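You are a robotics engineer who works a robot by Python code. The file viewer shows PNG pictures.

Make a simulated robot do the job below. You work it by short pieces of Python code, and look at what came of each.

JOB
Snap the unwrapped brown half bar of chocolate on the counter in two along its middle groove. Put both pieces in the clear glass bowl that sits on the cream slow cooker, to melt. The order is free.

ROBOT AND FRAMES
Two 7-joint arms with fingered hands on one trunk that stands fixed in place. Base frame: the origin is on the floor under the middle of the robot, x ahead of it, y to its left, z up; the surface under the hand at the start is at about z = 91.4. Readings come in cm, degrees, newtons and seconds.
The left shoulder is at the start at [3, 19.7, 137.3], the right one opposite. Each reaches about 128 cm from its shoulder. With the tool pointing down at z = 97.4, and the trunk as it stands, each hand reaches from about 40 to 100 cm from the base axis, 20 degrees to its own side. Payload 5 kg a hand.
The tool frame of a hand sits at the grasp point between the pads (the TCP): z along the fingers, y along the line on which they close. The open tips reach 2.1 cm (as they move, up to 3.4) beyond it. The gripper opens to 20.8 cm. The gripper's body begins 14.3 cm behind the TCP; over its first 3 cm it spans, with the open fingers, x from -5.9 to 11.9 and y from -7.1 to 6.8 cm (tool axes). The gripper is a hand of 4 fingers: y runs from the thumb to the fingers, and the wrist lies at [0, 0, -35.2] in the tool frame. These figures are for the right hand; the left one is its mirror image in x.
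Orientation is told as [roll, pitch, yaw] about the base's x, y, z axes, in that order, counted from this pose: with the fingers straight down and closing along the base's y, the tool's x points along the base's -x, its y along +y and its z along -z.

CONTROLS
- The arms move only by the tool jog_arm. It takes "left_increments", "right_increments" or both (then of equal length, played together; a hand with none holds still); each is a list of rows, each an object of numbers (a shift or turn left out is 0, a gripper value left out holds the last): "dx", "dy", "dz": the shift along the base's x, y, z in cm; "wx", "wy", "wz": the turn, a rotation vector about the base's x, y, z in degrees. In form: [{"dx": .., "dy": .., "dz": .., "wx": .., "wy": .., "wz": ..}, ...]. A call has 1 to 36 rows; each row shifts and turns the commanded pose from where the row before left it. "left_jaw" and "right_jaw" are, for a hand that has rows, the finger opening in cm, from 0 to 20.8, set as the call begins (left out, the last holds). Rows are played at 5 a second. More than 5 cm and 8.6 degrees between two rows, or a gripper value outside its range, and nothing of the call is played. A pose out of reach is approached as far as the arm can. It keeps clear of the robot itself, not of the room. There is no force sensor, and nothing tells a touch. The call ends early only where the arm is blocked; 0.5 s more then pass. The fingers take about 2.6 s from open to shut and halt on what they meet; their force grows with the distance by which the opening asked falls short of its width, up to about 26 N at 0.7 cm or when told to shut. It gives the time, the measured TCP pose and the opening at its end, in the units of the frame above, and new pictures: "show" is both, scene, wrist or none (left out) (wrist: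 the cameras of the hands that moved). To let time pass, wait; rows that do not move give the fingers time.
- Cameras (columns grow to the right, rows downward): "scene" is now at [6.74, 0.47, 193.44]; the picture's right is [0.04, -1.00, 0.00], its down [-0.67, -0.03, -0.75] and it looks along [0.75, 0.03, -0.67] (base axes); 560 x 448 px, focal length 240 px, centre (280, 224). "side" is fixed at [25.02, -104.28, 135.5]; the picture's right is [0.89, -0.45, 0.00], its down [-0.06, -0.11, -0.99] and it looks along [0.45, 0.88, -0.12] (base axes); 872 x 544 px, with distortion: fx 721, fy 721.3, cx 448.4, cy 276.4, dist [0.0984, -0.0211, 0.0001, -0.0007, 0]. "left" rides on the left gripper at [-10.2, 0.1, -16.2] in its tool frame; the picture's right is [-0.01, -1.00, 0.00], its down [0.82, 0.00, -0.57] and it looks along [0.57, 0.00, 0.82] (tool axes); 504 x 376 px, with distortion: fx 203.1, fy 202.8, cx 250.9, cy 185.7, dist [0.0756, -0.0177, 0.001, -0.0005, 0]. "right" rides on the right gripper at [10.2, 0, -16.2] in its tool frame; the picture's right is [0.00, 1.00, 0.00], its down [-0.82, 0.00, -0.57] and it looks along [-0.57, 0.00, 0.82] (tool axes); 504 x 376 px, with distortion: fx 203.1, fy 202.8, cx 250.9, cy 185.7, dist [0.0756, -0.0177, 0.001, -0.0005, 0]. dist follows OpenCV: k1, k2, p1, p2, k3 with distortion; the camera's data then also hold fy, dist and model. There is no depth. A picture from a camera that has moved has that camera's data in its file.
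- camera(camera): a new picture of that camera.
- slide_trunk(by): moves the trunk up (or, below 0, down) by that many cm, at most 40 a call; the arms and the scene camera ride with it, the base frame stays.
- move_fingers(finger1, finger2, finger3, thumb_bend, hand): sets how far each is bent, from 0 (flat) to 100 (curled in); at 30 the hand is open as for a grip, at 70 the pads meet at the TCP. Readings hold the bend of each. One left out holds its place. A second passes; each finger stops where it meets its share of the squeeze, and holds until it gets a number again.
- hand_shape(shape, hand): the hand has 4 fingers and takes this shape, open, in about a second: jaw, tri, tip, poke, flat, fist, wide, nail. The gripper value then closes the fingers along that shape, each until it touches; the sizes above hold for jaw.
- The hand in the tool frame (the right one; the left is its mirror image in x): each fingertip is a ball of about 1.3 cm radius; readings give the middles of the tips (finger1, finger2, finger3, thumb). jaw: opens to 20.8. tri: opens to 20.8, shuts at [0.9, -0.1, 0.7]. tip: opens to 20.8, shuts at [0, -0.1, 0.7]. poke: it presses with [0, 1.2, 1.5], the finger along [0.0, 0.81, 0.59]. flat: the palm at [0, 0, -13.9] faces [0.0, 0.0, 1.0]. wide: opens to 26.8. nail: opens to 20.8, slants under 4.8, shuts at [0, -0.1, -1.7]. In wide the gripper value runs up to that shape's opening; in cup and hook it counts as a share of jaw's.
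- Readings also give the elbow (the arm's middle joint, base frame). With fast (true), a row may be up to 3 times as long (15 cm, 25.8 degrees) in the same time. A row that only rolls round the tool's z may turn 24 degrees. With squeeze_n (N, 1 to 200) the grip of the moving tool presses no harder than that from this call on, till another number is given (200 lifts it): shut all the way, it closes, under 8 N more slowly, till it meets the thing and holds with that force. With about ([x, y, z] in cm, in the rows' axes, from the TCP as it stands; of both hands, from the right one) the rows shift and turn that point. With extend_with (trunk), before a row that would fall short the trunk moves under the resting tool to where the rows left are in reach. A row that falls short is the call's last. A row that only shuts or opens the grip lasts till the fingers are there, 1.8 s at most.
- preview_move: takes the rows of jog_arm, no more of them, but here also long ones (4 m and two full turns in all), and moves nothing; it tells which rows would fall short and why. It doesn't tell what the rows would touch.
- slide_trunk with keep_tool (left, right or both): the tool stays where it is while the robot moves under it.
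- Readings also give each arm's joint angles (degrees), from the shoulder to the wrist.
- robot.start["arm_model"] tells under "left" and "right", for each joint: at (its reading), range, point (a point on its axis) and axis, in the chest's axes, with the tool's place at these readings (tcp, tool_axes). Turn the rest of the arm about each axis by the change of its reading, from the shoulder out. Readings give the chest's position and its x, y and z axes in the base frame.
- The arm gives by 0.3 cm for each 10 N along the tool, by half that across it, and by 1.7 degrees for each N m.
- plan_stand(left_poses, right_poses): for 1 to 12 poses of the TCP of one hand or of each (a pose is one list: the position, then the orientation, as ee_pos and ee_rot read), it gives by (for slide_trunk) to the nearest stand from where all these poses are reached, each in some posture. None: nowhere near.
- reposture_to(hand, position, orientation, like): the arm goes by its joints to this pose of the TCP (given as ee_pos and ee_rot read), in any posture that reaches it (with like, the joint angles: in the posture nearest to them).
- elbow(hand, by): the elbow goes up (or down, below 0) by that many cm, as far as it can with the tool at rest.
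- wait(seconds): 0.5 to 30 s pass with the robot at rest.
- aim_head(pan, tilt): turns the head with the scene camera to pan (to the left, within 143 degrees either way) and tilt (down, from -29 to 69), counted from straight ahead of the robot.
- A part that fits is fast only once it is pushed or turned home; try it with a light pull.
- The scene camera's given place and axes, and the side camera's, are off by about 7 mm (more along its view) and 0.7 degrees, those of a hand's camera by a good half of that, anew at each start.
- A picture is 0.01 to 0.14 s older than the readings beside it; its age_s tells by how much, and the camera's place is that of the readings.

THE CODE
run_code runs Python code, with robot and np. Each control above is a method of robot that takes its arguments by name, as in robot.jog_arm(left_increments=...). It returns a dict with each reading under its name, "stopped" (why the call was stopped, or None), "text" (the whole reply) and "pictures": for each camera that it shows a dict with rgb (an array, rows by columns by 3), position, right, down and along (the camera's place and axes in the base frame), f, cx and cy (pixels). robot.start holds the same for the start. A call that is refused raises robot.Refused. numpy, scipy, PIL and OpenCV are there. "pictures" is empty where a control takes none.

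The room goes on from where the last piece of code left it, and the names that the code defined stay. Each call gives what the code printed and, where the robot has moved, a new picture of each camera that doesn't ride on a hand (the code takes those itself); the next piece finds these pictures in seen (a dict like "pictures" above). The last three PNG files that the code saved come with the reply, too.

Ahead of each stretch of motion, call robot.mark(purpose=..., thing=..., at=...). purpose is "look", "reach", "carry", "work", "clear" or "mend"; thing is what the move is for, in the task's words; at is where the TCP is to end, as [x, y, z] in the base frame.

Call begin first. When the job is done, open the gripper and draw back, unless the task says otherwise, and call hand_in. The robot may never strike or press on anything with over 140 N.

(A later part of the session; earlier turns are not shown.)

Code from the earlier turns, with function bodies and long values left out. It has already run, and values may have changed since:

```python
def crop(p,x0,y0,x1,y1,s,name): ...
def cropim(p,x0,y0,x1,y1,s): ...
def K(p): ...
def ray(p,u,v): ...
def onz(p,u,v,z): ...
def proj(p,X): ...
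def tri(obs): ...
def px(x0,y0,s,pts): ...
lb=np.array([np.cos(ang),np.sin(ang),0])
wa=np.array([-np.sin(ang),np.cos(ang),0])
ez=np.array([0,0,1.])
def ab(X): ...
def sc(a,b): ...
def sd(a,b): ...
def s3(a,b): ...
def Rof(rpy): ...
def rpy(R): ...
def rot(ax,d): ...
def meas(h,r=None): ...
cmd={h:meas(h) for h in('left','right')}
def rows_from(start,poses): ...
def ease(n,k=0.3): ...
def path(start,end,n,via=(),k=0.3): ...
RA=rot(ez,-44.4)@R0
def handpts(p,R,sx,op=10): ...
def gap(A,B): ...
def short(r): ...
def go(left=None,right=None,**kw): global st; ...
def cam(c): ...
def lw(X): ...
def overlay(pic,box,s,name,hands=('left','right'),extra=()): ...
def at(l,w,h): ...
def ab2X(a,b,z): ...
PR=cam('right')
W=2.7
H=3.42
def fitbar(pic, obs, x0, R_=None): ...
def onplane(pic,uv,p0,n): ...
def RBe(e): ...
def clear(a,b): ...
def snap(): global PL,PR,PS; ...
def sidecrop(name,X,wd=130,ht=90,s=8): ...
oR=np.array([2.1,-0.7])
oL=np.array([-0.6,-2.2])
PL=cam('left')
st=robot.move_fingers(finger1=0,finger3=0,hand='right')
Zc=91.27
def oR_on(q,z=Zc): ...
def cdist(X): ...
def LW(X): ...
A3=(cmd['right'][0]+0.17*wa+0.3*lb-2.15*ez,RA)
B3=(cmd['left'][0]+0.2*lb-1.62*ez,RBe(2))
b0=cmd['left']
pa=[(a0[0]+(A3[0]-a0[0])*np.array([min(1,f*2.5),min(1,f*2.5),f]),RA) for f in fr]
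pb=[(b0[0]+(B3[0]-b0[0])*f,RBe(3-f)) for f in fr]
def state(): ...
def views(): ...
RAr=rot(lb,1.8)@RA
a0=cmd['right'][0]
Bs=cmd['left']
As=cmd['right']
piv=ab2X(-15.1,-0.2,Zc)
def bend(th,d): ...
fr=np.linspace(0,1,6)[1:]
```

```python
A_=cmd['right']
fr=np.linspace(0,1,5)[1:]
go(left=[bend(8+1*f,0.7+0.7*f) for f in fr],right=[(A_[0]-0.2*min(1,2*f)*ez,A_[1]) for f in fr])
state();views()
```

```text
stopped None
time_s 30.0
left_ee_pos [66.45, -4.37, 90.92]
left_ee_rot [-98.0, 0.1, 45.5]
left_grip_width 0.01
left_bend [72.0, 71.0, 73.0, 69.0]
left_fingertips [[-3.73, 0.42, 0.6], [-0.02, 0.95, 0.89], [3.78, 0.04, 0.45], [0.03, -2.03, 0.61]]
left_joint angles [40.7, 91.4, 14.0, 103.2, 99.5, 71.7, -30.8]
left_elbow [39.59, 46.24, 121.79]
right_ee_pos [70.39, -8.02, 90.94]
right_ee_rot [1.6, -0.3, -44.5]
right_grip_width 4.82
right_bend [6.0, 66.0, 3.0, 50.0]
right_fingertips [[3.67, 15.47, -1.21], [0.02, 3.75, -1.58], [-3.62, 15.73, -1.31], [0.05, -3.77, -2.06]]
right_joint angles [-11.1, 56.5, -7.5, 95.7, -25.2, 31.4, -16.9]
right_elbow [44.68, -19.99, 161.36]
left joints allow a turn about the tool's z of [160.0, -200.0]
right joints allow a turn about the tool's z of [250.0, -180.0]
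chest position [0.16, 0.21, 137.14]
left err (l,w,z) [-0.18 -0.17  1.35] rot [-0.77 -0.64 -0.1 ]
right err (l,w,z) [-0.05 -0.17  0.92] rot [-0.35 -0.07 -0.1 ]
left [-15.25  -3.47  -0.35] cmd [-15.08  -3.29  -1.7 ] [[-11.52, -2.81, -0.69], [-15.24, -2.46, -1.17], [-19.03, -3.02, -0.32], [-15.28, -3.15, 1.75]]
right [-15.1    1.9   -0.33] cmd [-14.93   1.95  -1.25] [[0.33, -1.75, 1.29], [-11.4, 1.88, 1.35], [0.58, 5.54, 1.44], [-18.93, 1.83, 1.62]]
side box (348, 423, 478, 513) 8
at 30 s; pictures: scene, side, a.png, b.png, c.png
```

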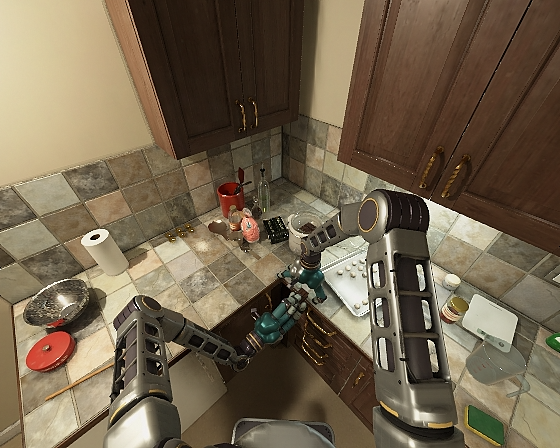

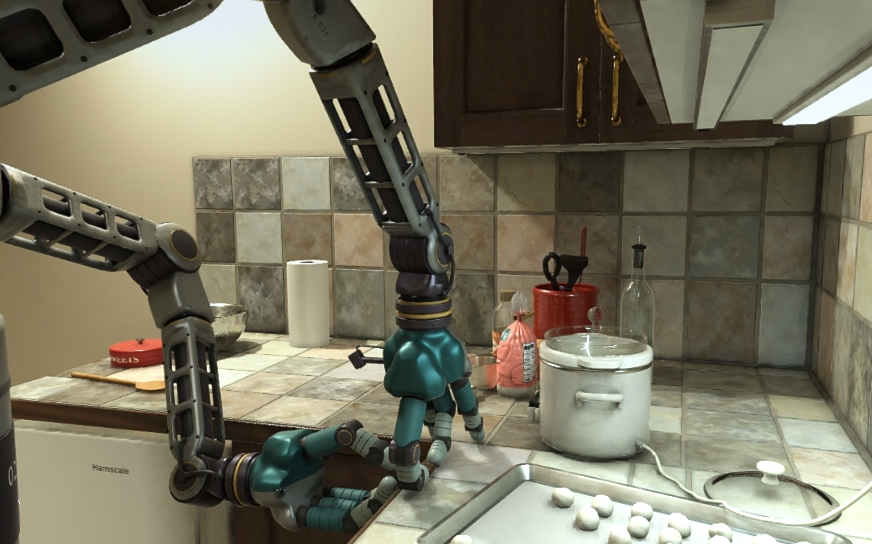

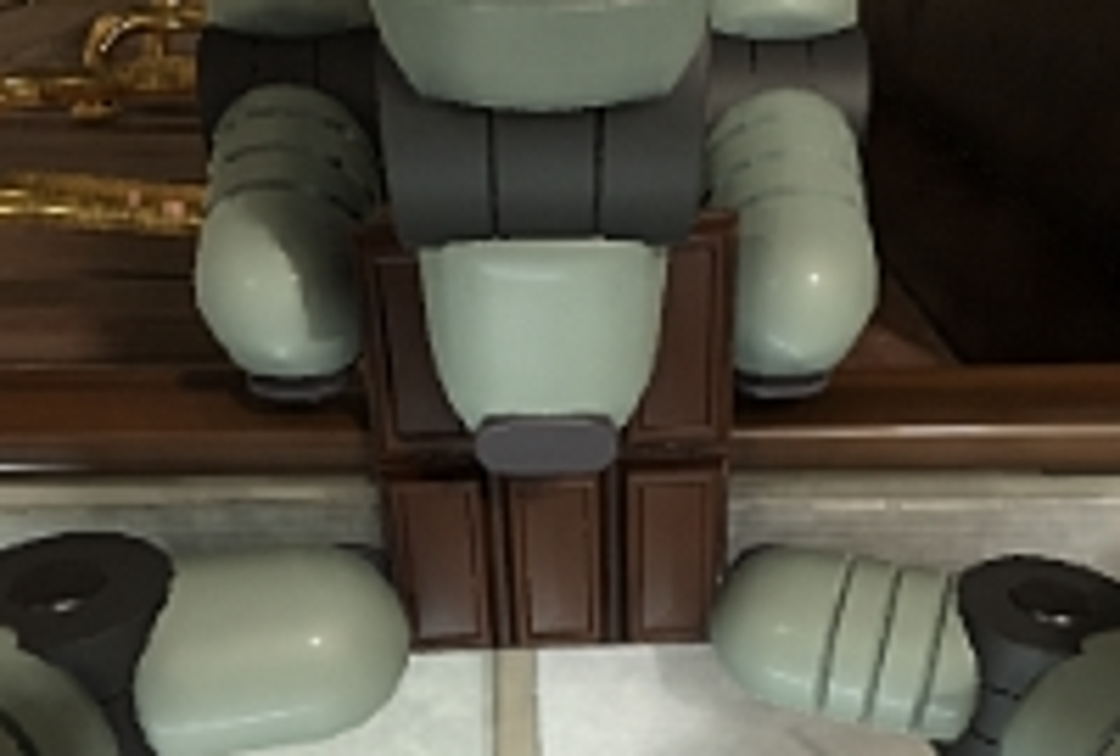

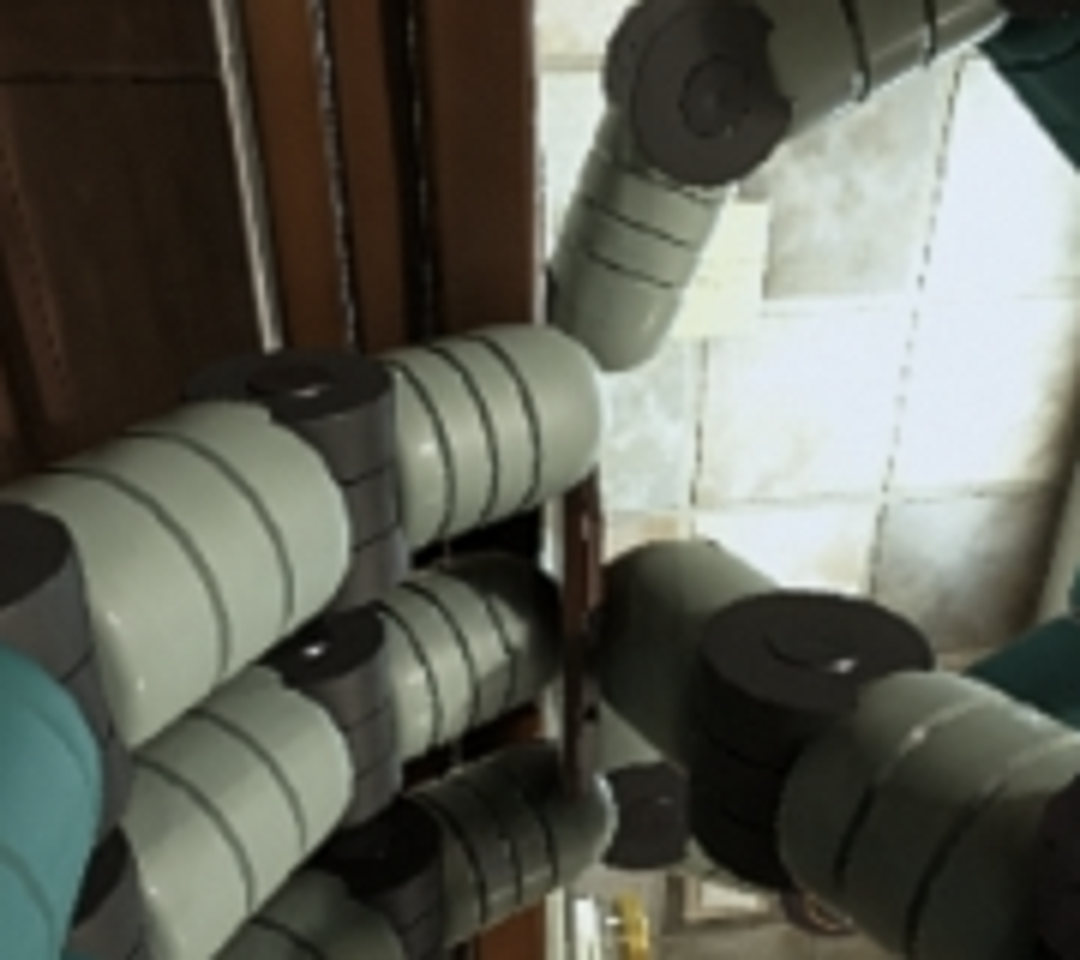

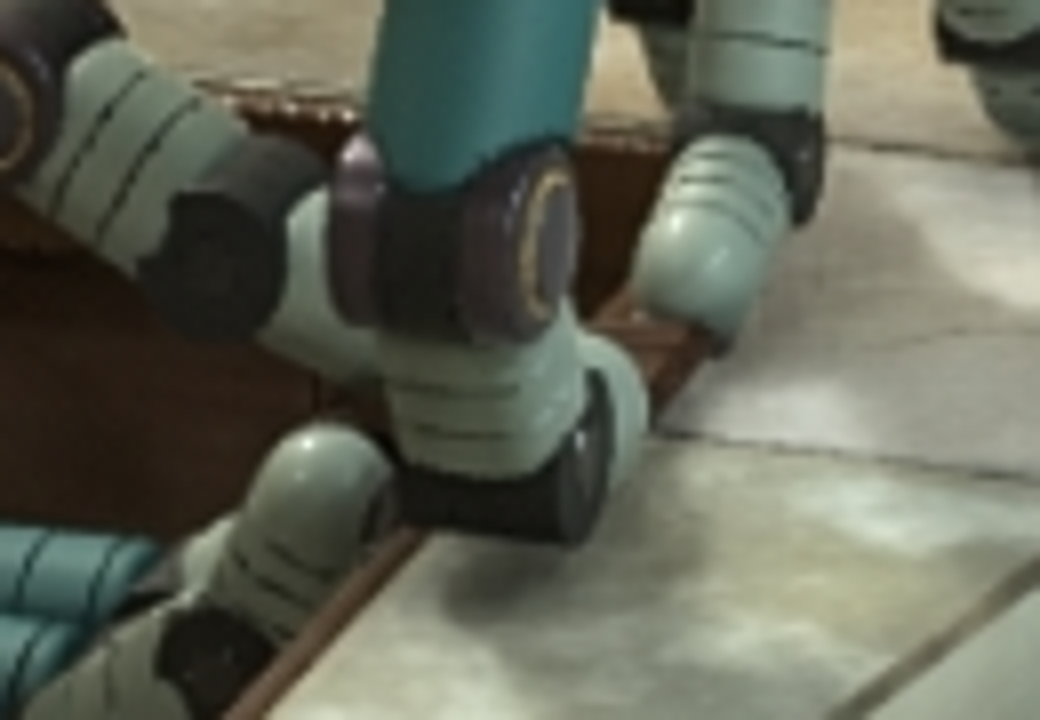

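```python
A_=cmd['right']
fr=np.linspace(0,1,5)[1:]
go(left=[bend(9,1.4+0.7*f) for f in fr],right=[(A_[0]-0.15*min(1,2*f)*ez,A_[1]) for f in fr])
state();views()
```

```text
stopped None
time_s 31.3
left_ee_pos [66.45, -4.31, 90.38]
left_ee_rot [-98.6, 0.1, 45.5]
left_grip_width 0.01
left_bend [73.0, 72.0, 74.0, 68.0]
left_fingertips [[-3.69, 0.15, 0.57], [-0.03, 0.58, 0.69], [3.66, 0.01, 0.41], [0.0, -2.34, 0.73]]
left_joint angles [40.8, 92.3, 13.8, 101.9, 98.8, 72.2, -30.2]
left_elbow [39.63, 46.32, 120.83]
right_ee_pos [70.34, -7.9, 91.0]
right_ee_rot [1.8, -0.4, -44.5]
right_grip_width 4.82
right_bend [6.0, 65.0, 3.0, 50.0]
right_fingertips [[3.67, 15.47, -1.21], [-0.08, 3.85, -1.71], [-3.62, 15.73, -1.31], [0.05, -3.77, -2.06]]
right_joint angles [-11.1, 56.6, -7.5, 95.7, -25.2, 31.2, -16.9]
right_elbow [44.68, -19.99, 161.36]
left joints allow a turn about the tool's z of [160.0, -200.0]
right joints allow a turn about the tool's z of [250.0, -180.0]
chest position [-0.0, 0.3, 137.12]
left err (l,w,z) [-0.33 -0.13  1.51] rot [-1.19 -1.07 -0.1 ]
right err (l,w,z) [-0.17 -0.12  1.13] rot [-0.28 -0.29 -0.1 ]
left [-15.21  -3.51  -0.89] cmd [-15.08  -3.18  -2.4 ] [[-11.52, -2.92, -0.96], [-15.18, -2.74, -1.36], [-18.87, -3.11, -0.83], [-15.21, -3.14, 1.53]]
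right [-15.05   1.78  -0.27] cmd [-14.93   1.95  -1.4 ] [[0.38, -1.87, 1.4], [-11.26, 1.85, 1.56], [0.62, 5.41, 1.56], [-18.89, 1.71, 1.67]]
side box (348, 423, 478, 513) 8
at 31 s; pictures: scene, side, a.png, b.png, c.png
```

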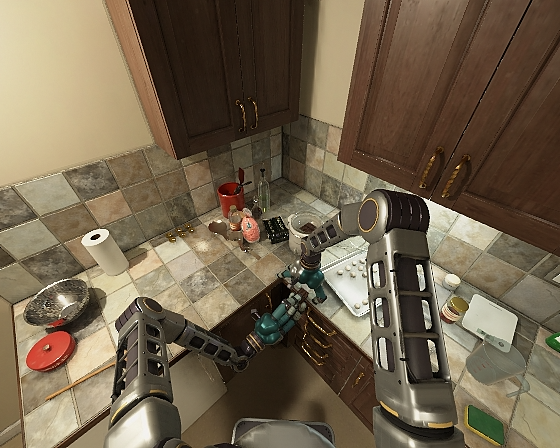

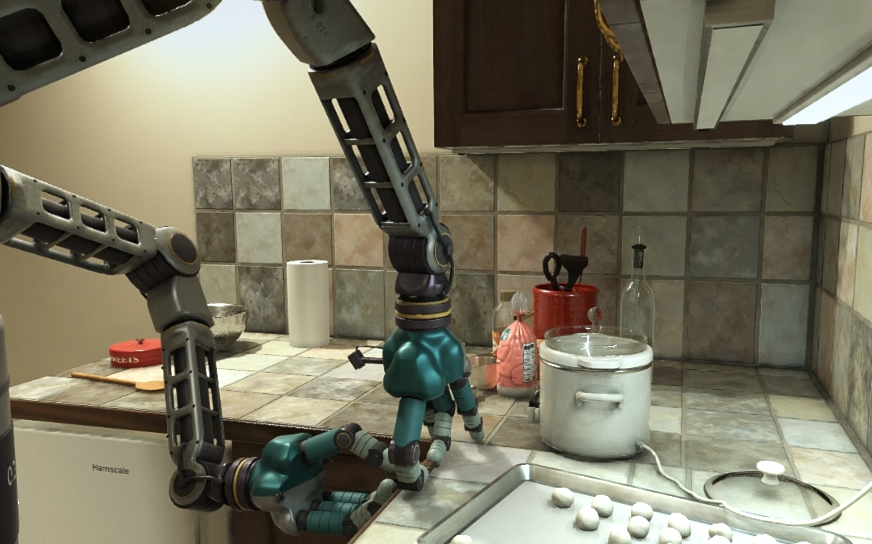

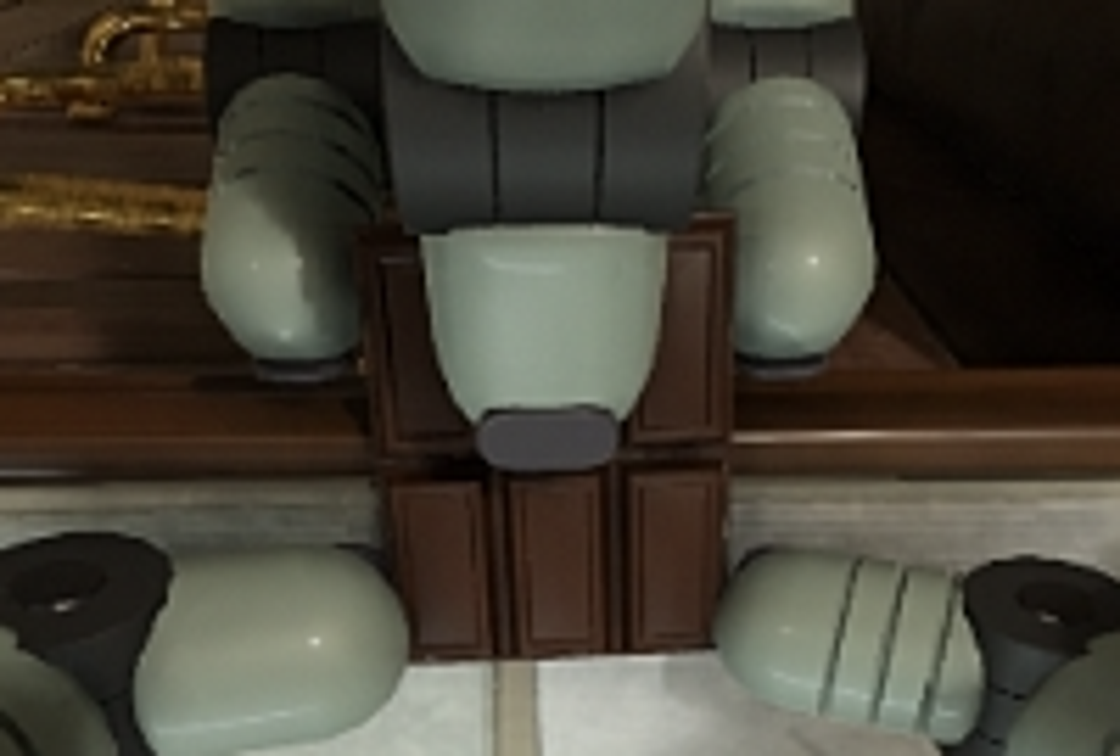

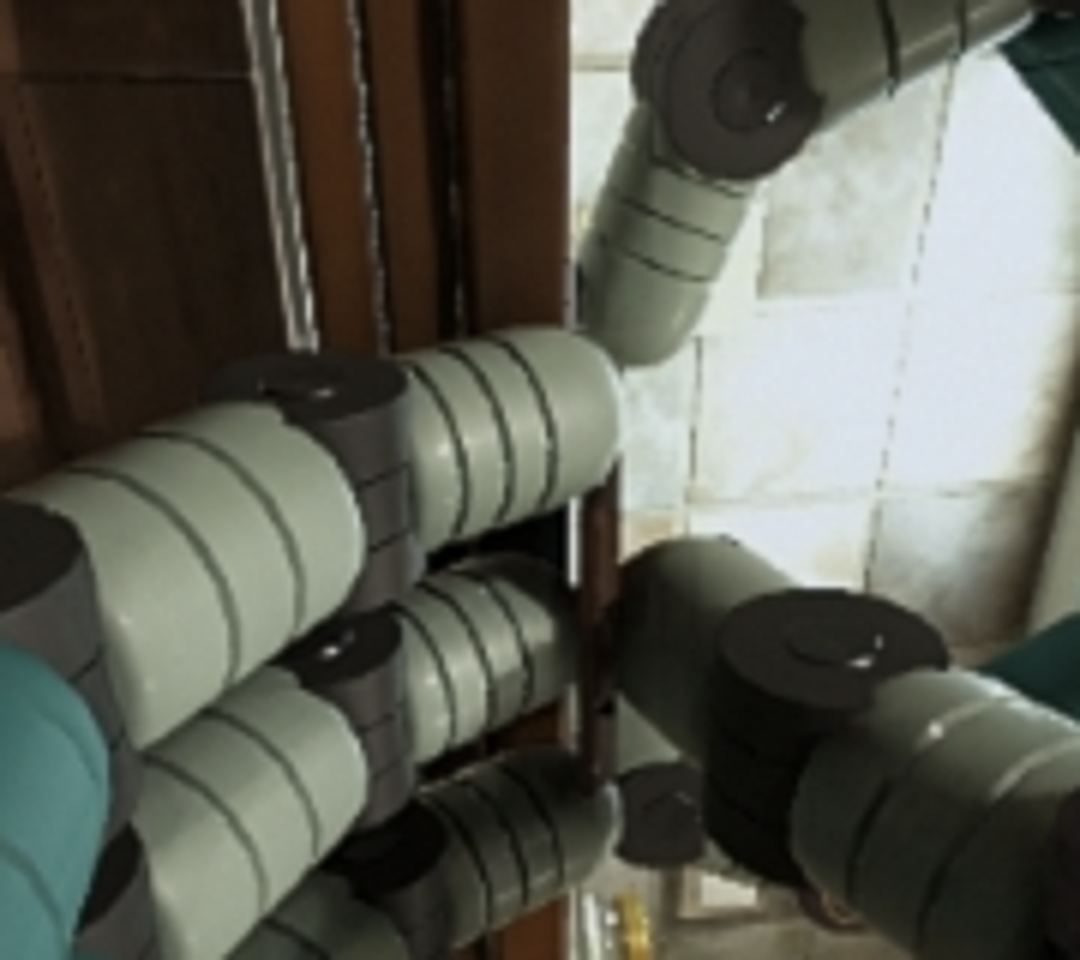

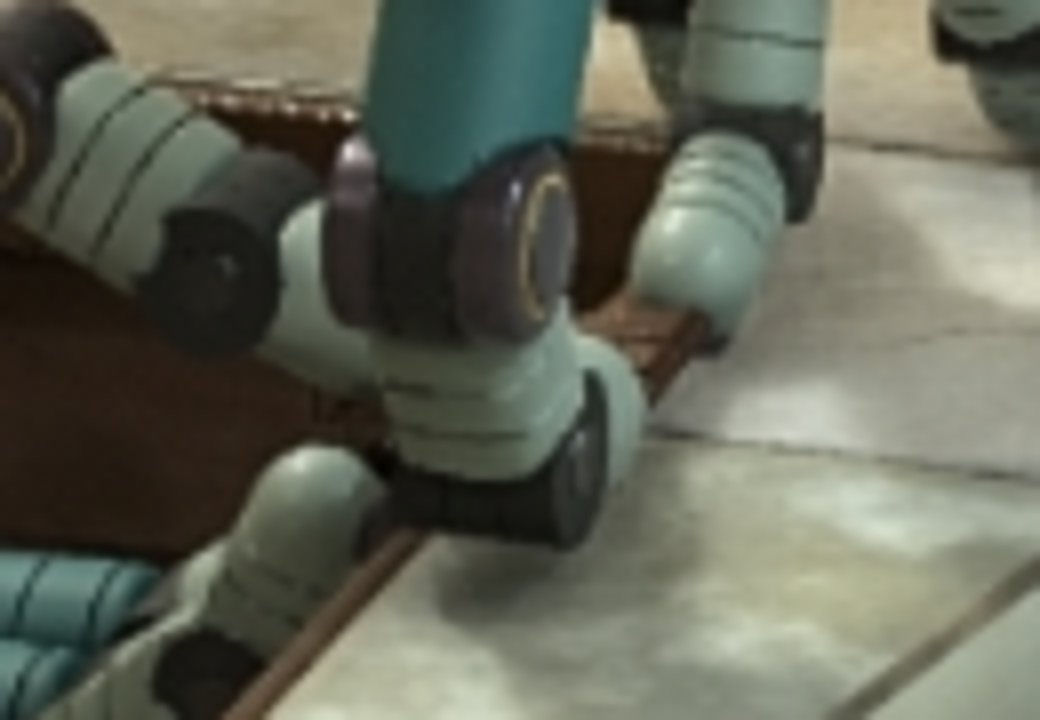

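```python
A_=cmd['right']
fr=np.linspace(0,1,5)[1:]
go(left=[bend(9+3*f,2.1+0.6*f) for f in fr],right=[(A_[0]-0.3*min(1,2*f)*ez,A_[1]) for f in fr])
print(st['chest axes'])
state();views()
```

```text
stopped None
time_s 32.6
left_ee_pos [66.43, -4.44, 89.68]
left_ee_rot [-102.2, 0.0, 45.6]
left_grip_width 0.01
left_bend [73.0, 72.0, 73.0, 68.0]
left_fingertips [[-3.7, 0.17, 0.55], [-0.03, 0.58, 0.69], [3.66, 0.01, 0.41], [0.0, -2.34, 0.73]]
left_joint angles [41.1, 95.7, 13.6, 97.2, 95.4, 75.2, -28.2]
left_elbow [39.11, 44.91, 118.52]
right_ee_pos [70.41, -7.81, 91.02]
right_ee_rot [2.8, -0.5, -44.4]
right_grip_width 4.82
right_bend [10.0, 66.0, 8.0, 50.0]
right_fingertips [[3.68, 14.9, -0.7], [-0.05, 3.68, -1.7], [-3.72, 14.86, -0.69], [0.04, -3.95, -2.07]]
right_joint angles [-10.8, 56.2, -7.4, 96.6, -25.4, 29.6, -17.0]
right_elbow [44.44, -20.72, 161.22]
left joints allow a turn about the tool's z of [160.0, -200.0]
right joints allow a turn about the tool's z of [250.0, -180.0]
chest position [-0.11, 0.31, 137.18]
left err (l,w,z) [-0.51 -0.24  1.55] rot [-1.54 -1.57  0.  ]
right err (l,w,z) [-0.18 -0.01  1.45] rot [ 0.36 -1.06  0.  ]
[[1.0, 0.0001, 0.0002], [-0.0001, 1.0, -0.0018], [-0.0002, 0.0018, 1.0]]
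left [-15.32  -3.43  -1.59] cmd [-15.08  -2.93  -3.14] [[-11.62, -2.86, -1.64], [-15.29, -2.64, -2.01], [-18.98, -3.03, -1.51], [-15.32, -3.22, 0.85]]
right [-14.94   1.77  -0.25] cmd [-14.93   1.95  -1.7 ] [[-0.09, -1.93, 1.14], [-11.35, 1.8, 1.63], [-0.13, 5.47, 1.2], [-18.99, 1.71, 1.62]]
side box (348, 423, 478, 513) 8
at 33 s; pictures: scene, side, a.png, b.png, c.png
```

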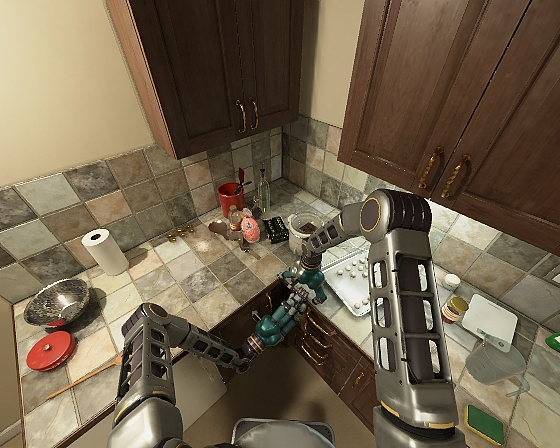

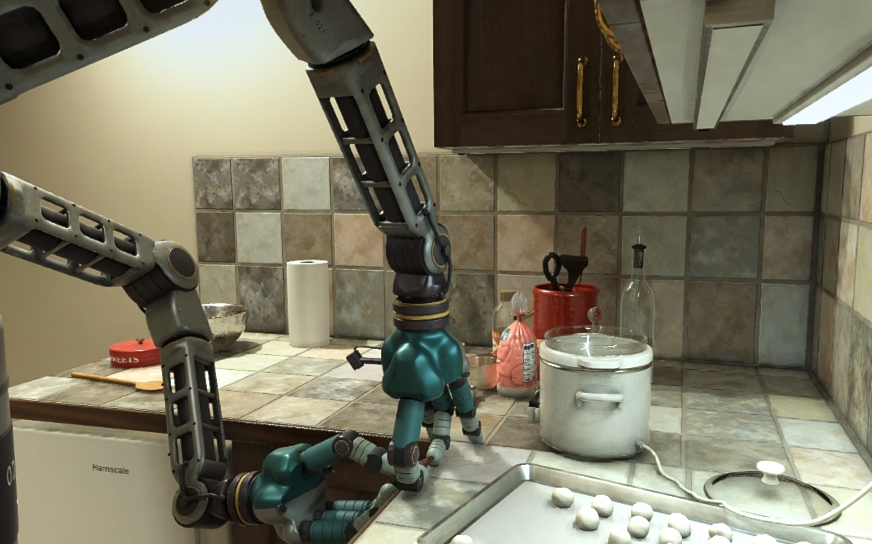

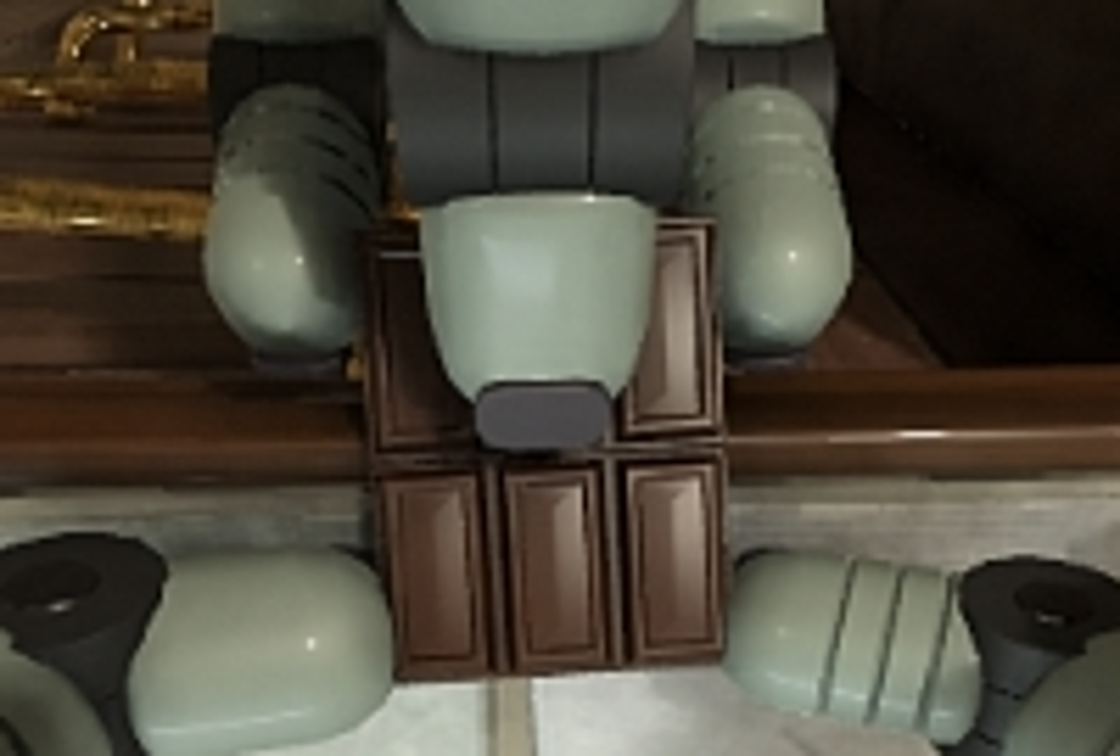

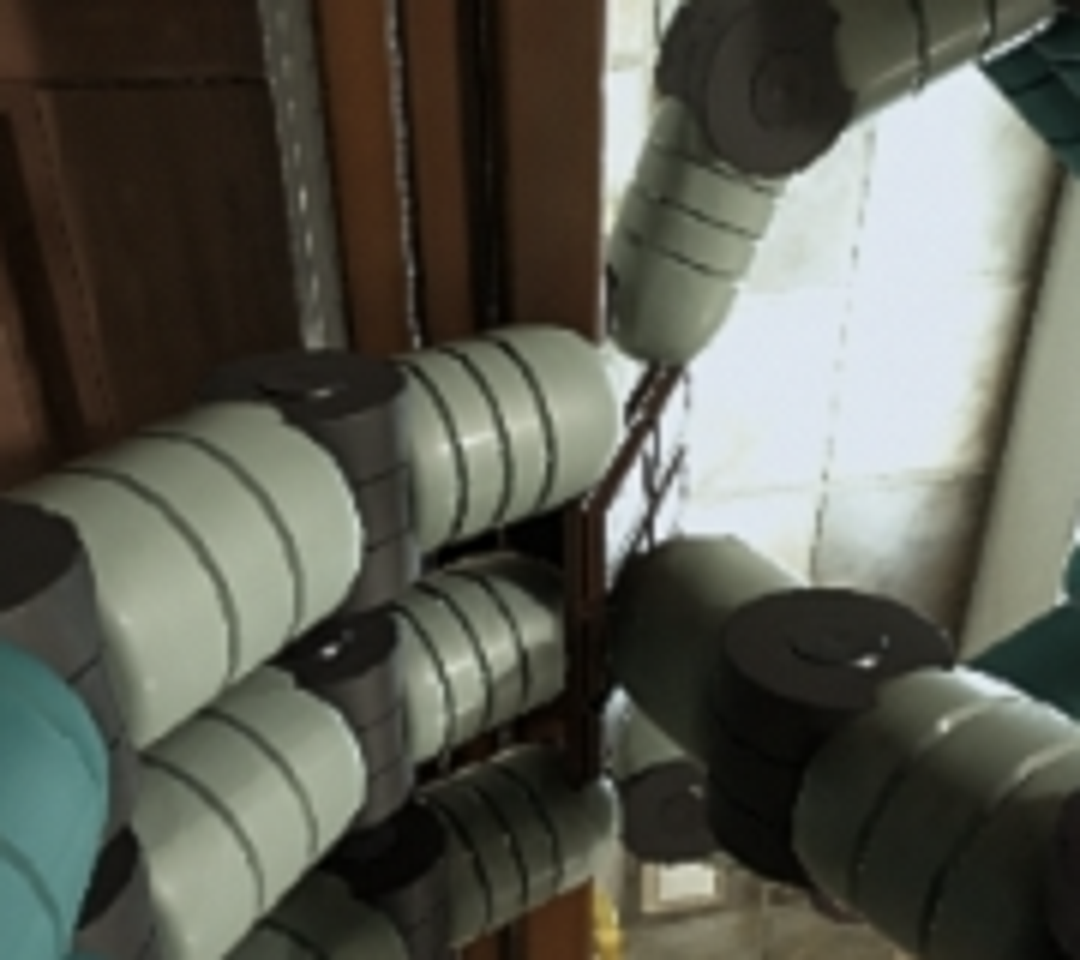

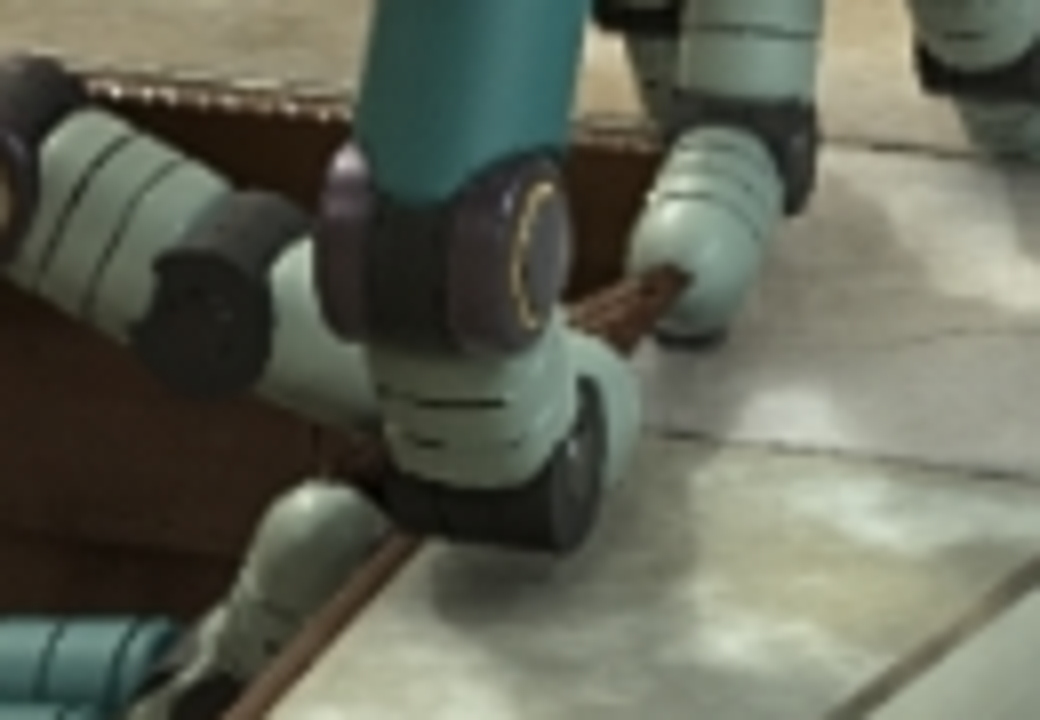

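```python
cropim(PL,240,115,290,185,16).save('a.png');cropim(PR,195,100,305,210,10).save('b.png')
q=px(150,75,5.6,[(359,228),(716,216),(375,458),(725,447),(395,682),(724,669)])
obs=list(zip([(-H,-W,0),(-H,W,0),(0,-W,0),(0,W,0),(H,-W,0),(H,W,0)],q,[(1,1)]*4+[(0,1),(1,1)]))
x,res,(gp,gR)=fitbar(PR,obs,[16,-26,0,-20,0]);print('groove',LW(gp),x[3:],res)
print('ends',LW(gp-H*gR[:,0]),LW(gp+H*gR[:,0]))
print('edge',[oR_on(q) for q in px(150,75,5.6,[(200,484),(900,476),(200,436),(900,436)])])
print(st['text'])
```

```text
groove [-15.03  -0.73   0.02] [-29.96   0.43] [-0.04 -0.09  0.46  0.36 -0.55  0.28 -0.44  0.12 -0.   -0.24  0.58 -0.45]
ends [-15.05  -3.7   -1.69] [-15.01   2.23   1.73]
edge [array([-20.37,  -0.36,  91.27]), array([-9.46, -0.15, 91.27]), array([-20.22,  -1.16,  91.27]), array([-9.58, -0.85, 91.27])]
time_s: 32.6
left_ee_pos: [66.43, -4.44, 89.68]
left_ee_rot: [-102.2, 0.0, 45.6]
left_grip_width: 0.01
left_shape: jaw
left_bend: [73.0, 72.0, 73.0, 68.0]
left_fingertips: [[-3.7, 0.17, 0.55], [-0.03, 0.58, 0.69], [3.66, 0.01, 0.41], [0.0, -2.34, 0.73]]
left_joint angles: [41.1, 95.7, 13.6, 97.2, 95.4, 75.2, -28.2]
left_elbow: [39.11, 44.91, 118.52]
right_ee_pos: [70.41, -7.81, 91.02]
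right_ee_rot: [2.8, -0.5, -44.4]
right_grip_width: 4.82
right_shape: nail
right_bend: [10.0, 66.0, 8.0, 50.0]
right_fingertips: [[3.68, 14.9, -0.7], [-0.05, 3.68, -1.7], [-3.72, 14.86, -0.69], [0.04, -3.95, -2.07]]
right_joint angles: [-10.8, 56.2, -7.4, 96.6, -25.4, 29.6, -17.0]
right_elbow: [44.44, -20.72, 161.22]
left joints allow a turn about the tool's z of: [160.0, -200.0]
right joints allow a turn about the tool's z of: [250.0, -180.0]
trunk travel left (down, up): [-22.5, 26.5]
chest position: [-0.11, 0.31, 137.18]
chest axes: [[1.0, 0.0001, 0.0002], [-0.0001, 1.0, -0.0018], [-0.0002, 0.0018, 1.0]]
head pan, tilt: [2.5, 41.5]
at 33 s; pictures: a.png, b.png
```

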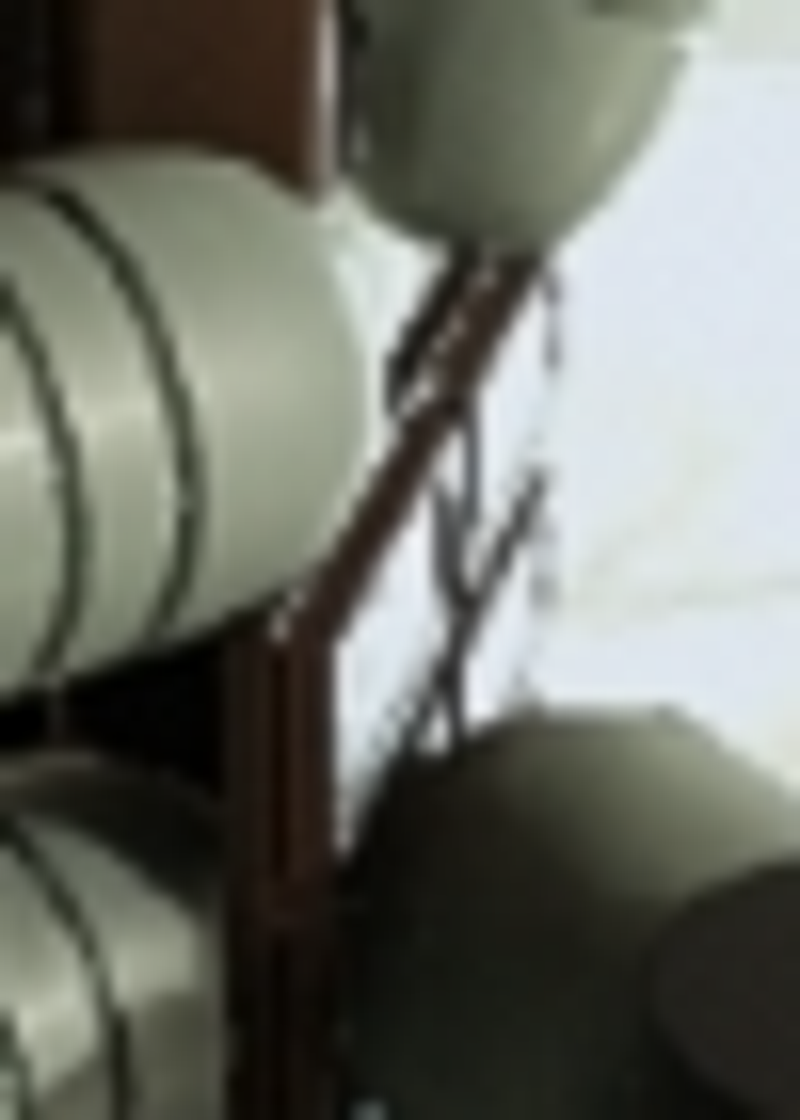

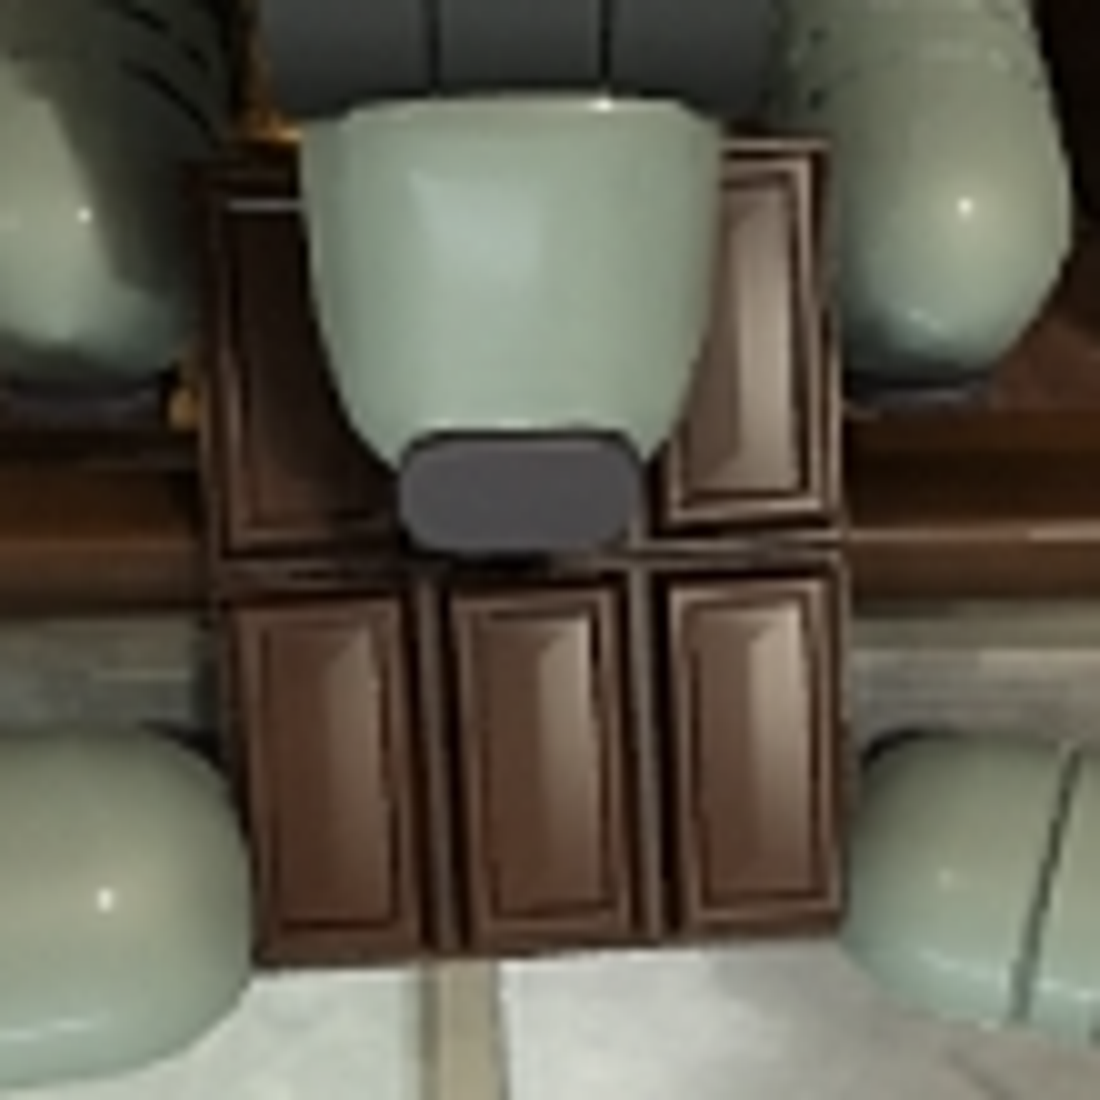

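```python
def S(a,b,h): return ab2X(a,b,Zc+h)
robot.mark(purpose='mend',thing='half bar of chocolate',at=[float(x) for x in S(-14.95,1.75,0.3)])
Au=(S(-14.93,1.95,-0.2),RAr);Bu=(S(-15.08,-3.35,-0.9),RBe(-11))
pa=path(cmd['right'],Au,4,k=0.01);pb=path(cmd['left'],Bu,4,k=0.01)
for f in(0.2,0.45,0.7,0.9,1.0):
    hA=-0.2+0.9*f; th=np.radians(26*(1-f)); e=-11+8*f
    c=np.array([1.9-5.16*np.cos(th),hA+0.25+1.62-5.16*np.sin(th)])   # left pinch centre (b,h)
    tcp=c-0.7*np.array([np.cos(np.radians(e)),-np.sin(np.radians(e))])-[0,0.2]
    pa.append((S(-14.93,1.95,hA),RAr));pb.append((S(-15.08,*tcp),RBe(e)))
print([LW(b[0]).round(2).tolist() for b in pb])
go(left=pb,right=pa)
state();views()
```

```text
[[-15.08, -3.03, -2.58], [-15.08, -3.14, -2.02], [-15.08, -3.24, -1.46], [-15.08, -3.35, -0.9], [-15.08, -3.61, -0.3], [-15.08, -3.79, 0.51], [-15.08, -3.91, 1.33], [-15.08, -3.95, 2.0], [-15.08, -3.96, 2.33]]
stopped None
time_s 34.9
left_ee_pos [66.18, -4.1, 93.71]
left_ee_rot [-93.0, 0.1, 45.7]
left_grip_width 0.01
left_bend [72.0, 70.0, 73.0, 70.0]
left_fingertips [[-3.71, 0.51, 0.63], [0.0, 1.2, 0.82], [3.68, 0.18, 0.56], [-0.03, -1.56, 0.58]]
left_joint angles [40.7, 85.0, 15.3, 112.1, 105.5, 67.6, -34.8]
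left_elbow [40.02, 48.14, 126.86]
right_ee_pos [70.57, -8.0, 92.5]
right_ee_rot [2.3, -0.1, -44.4]
right_grip_width 4.79
right_bend [21.0, 66.0, 22.0, 50.0]
right_fingertips [[3.74, 13.04, 0.44], [0.01, 3.6, -1.73], [-3.62, 12.87, 0.38], [0.01, -3.84, -1.9]]
right_joint angles [-11.1, 54.6, -7.1, 97.0, -25.1, 31.3, -17.2]
right_elbow [43.79, -21.01, 162.33]
left joints allow a turn about the tool's z of [170.0, -210.0]
right joints allow a turn about the tool's z of [250.0, -180.0]
chest position [0.52, 0.14, 137.08]
left err (l,w,z) [ 0.11 -0.17  0.11] rot [-0.07  0.07  0.1 ]
right err (l,w,z) [ 0.06 -0.03  0.53] rot [ 0.29 -0.42  0.  ]
left [-15.25  -3.85   2.44] cmd [-15.08  -3.96   2.33] [[-11.54, -3.2, 1.96], [-15.25, -2.97, 1.28], [-18.93, -3.28, 2.3], [-15.21, -3.35, 4.03]]
right [-14.96   2.01   1.23] cmd [-14.93   1.95   0.7 ] [[-1.92, -1.73, 1.31], [-11.44, 2.0, 3.1], [-2.09, 5.63, 1.37], [-18.88, 2.0, 2.97]]
side box (348, 423, 478, 513) 8
at 35 s; pictures: scene, side, a.png, b.png, c.png
```

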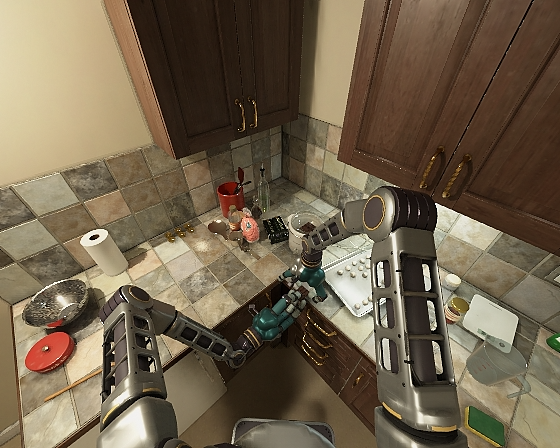

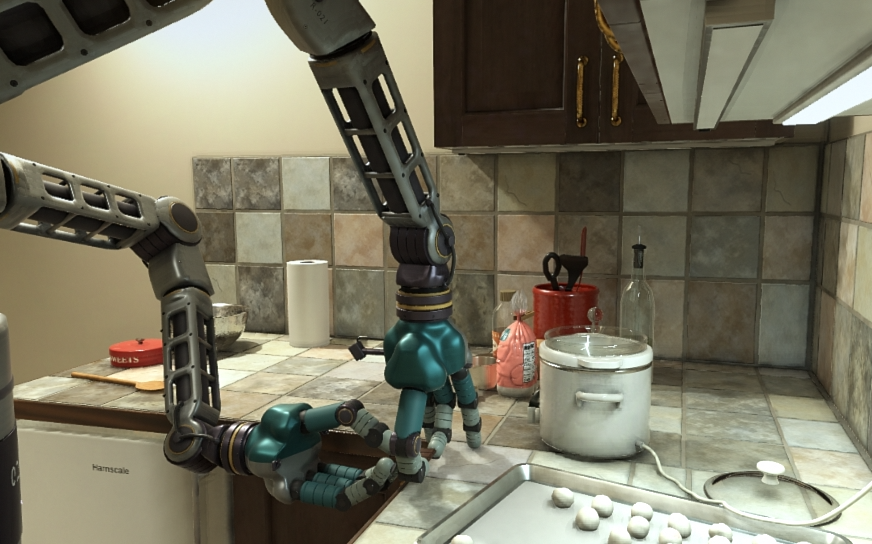

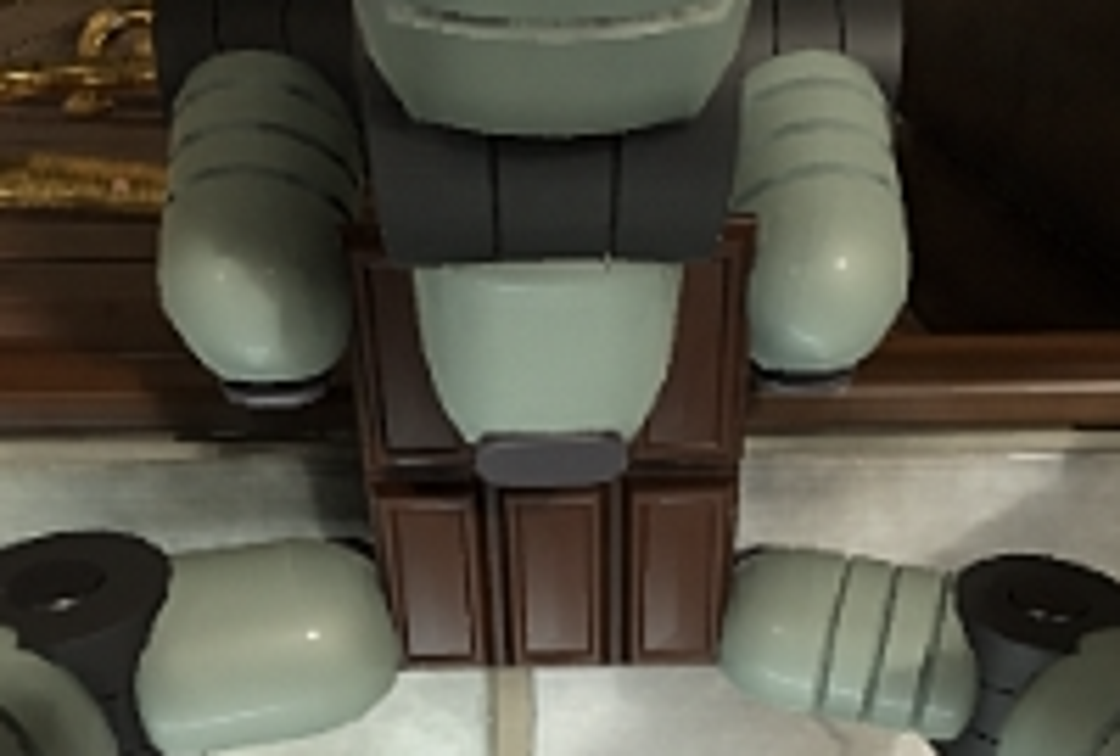

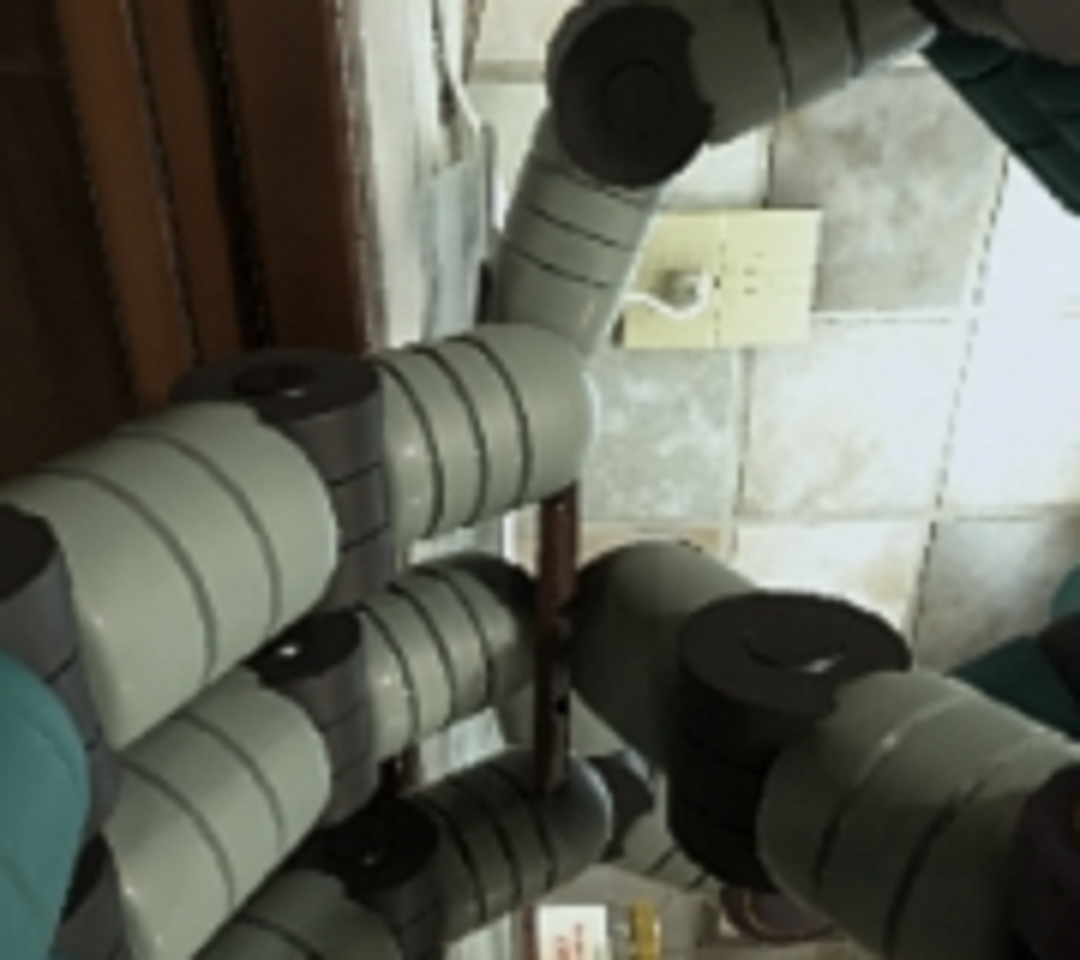

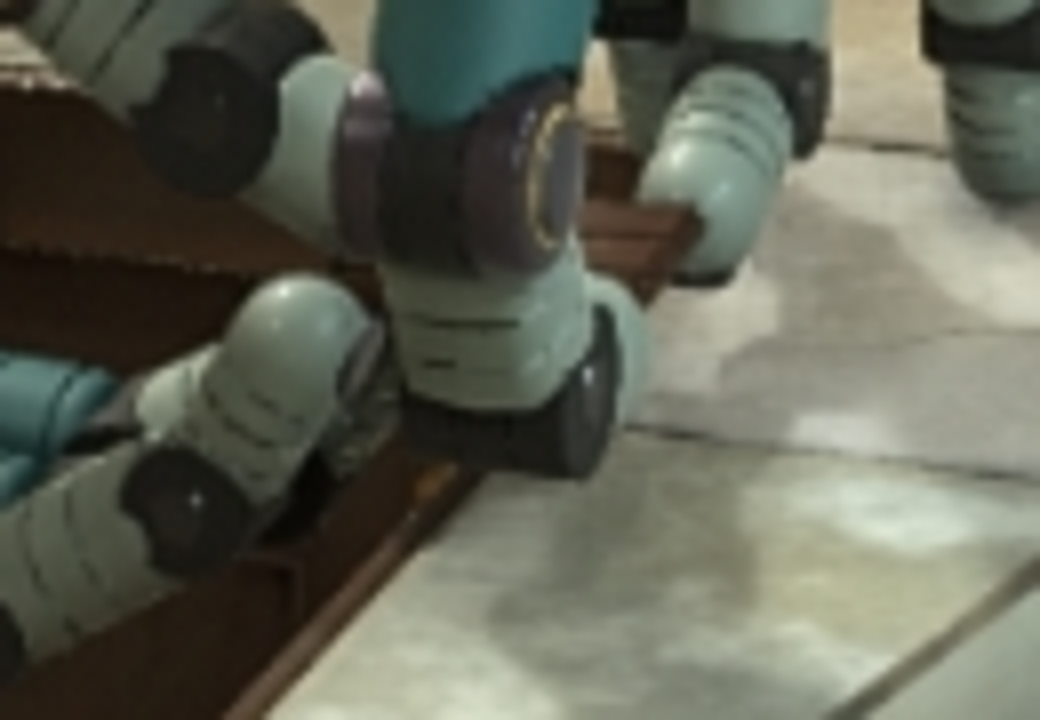

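```python
q=px(150,75,5.6,[(340,226),(755,215),(368,478),(742,470),(560,665)])
obs=list(zip([(-H,-W,0),(-H,W,0),(0,-W,0),(0,W,0),(H,0,0)],q,[(1,1)]*4+[(0,1)]))
x,res,(gp,gR)=fitbar(PR,obs,[16,-26,2,0,0]);print('groove',LW(gp),x[3:],res)
print('ends',LW(gp-H*gR[:,0]),LW(gp+H*gR[:,0]))
cR=np.array(q[:2])+oR;cL=np.array(px(160,70,6,[(535,795),(541,500)]))+oL
for i in range(2): X,e=tri([(PR,*cR[i]),(PL,*cL[i])]);print('corner (a,b,h)',LW(X),e)
print('edge',[oR_on(q) for q in px(150,75,5.6,[(100,436),(900,428),(100,395),(900,385)])])
pL,RL=meas('left');print('groove in left tool',RL.T@(gp-pL))
cropim(PL,150,20,280,150,8).save('a.png')
```

```text
groove [-15.06  -0.75   2.57] [-4.55  0.58] [-0.14  0.34  0.53  0.36 -0.04 -0.35 -0.41 -0.99 -0.    0.6 ]
ends [-15.09  -4.16   2.3 ] [-15.02   2.66   2.84]
corner (a,b,h) [-17.81  -4.13   2.16] [0.02 0.02]
corner (a,b,h) [-12.42  -4.2    2.26] [0. 0.]
edge [array([-22.36,  -0.21,  91.27]), array([-9.17, -0.06, 91.27]), array([-22.2 ,  -0.91,  91.27]), array([-9.3 , -0.83, 91.27])]
groove in left tool [-0.18  0.03  3.1 ]
at 35 s; pictures: a.png
```

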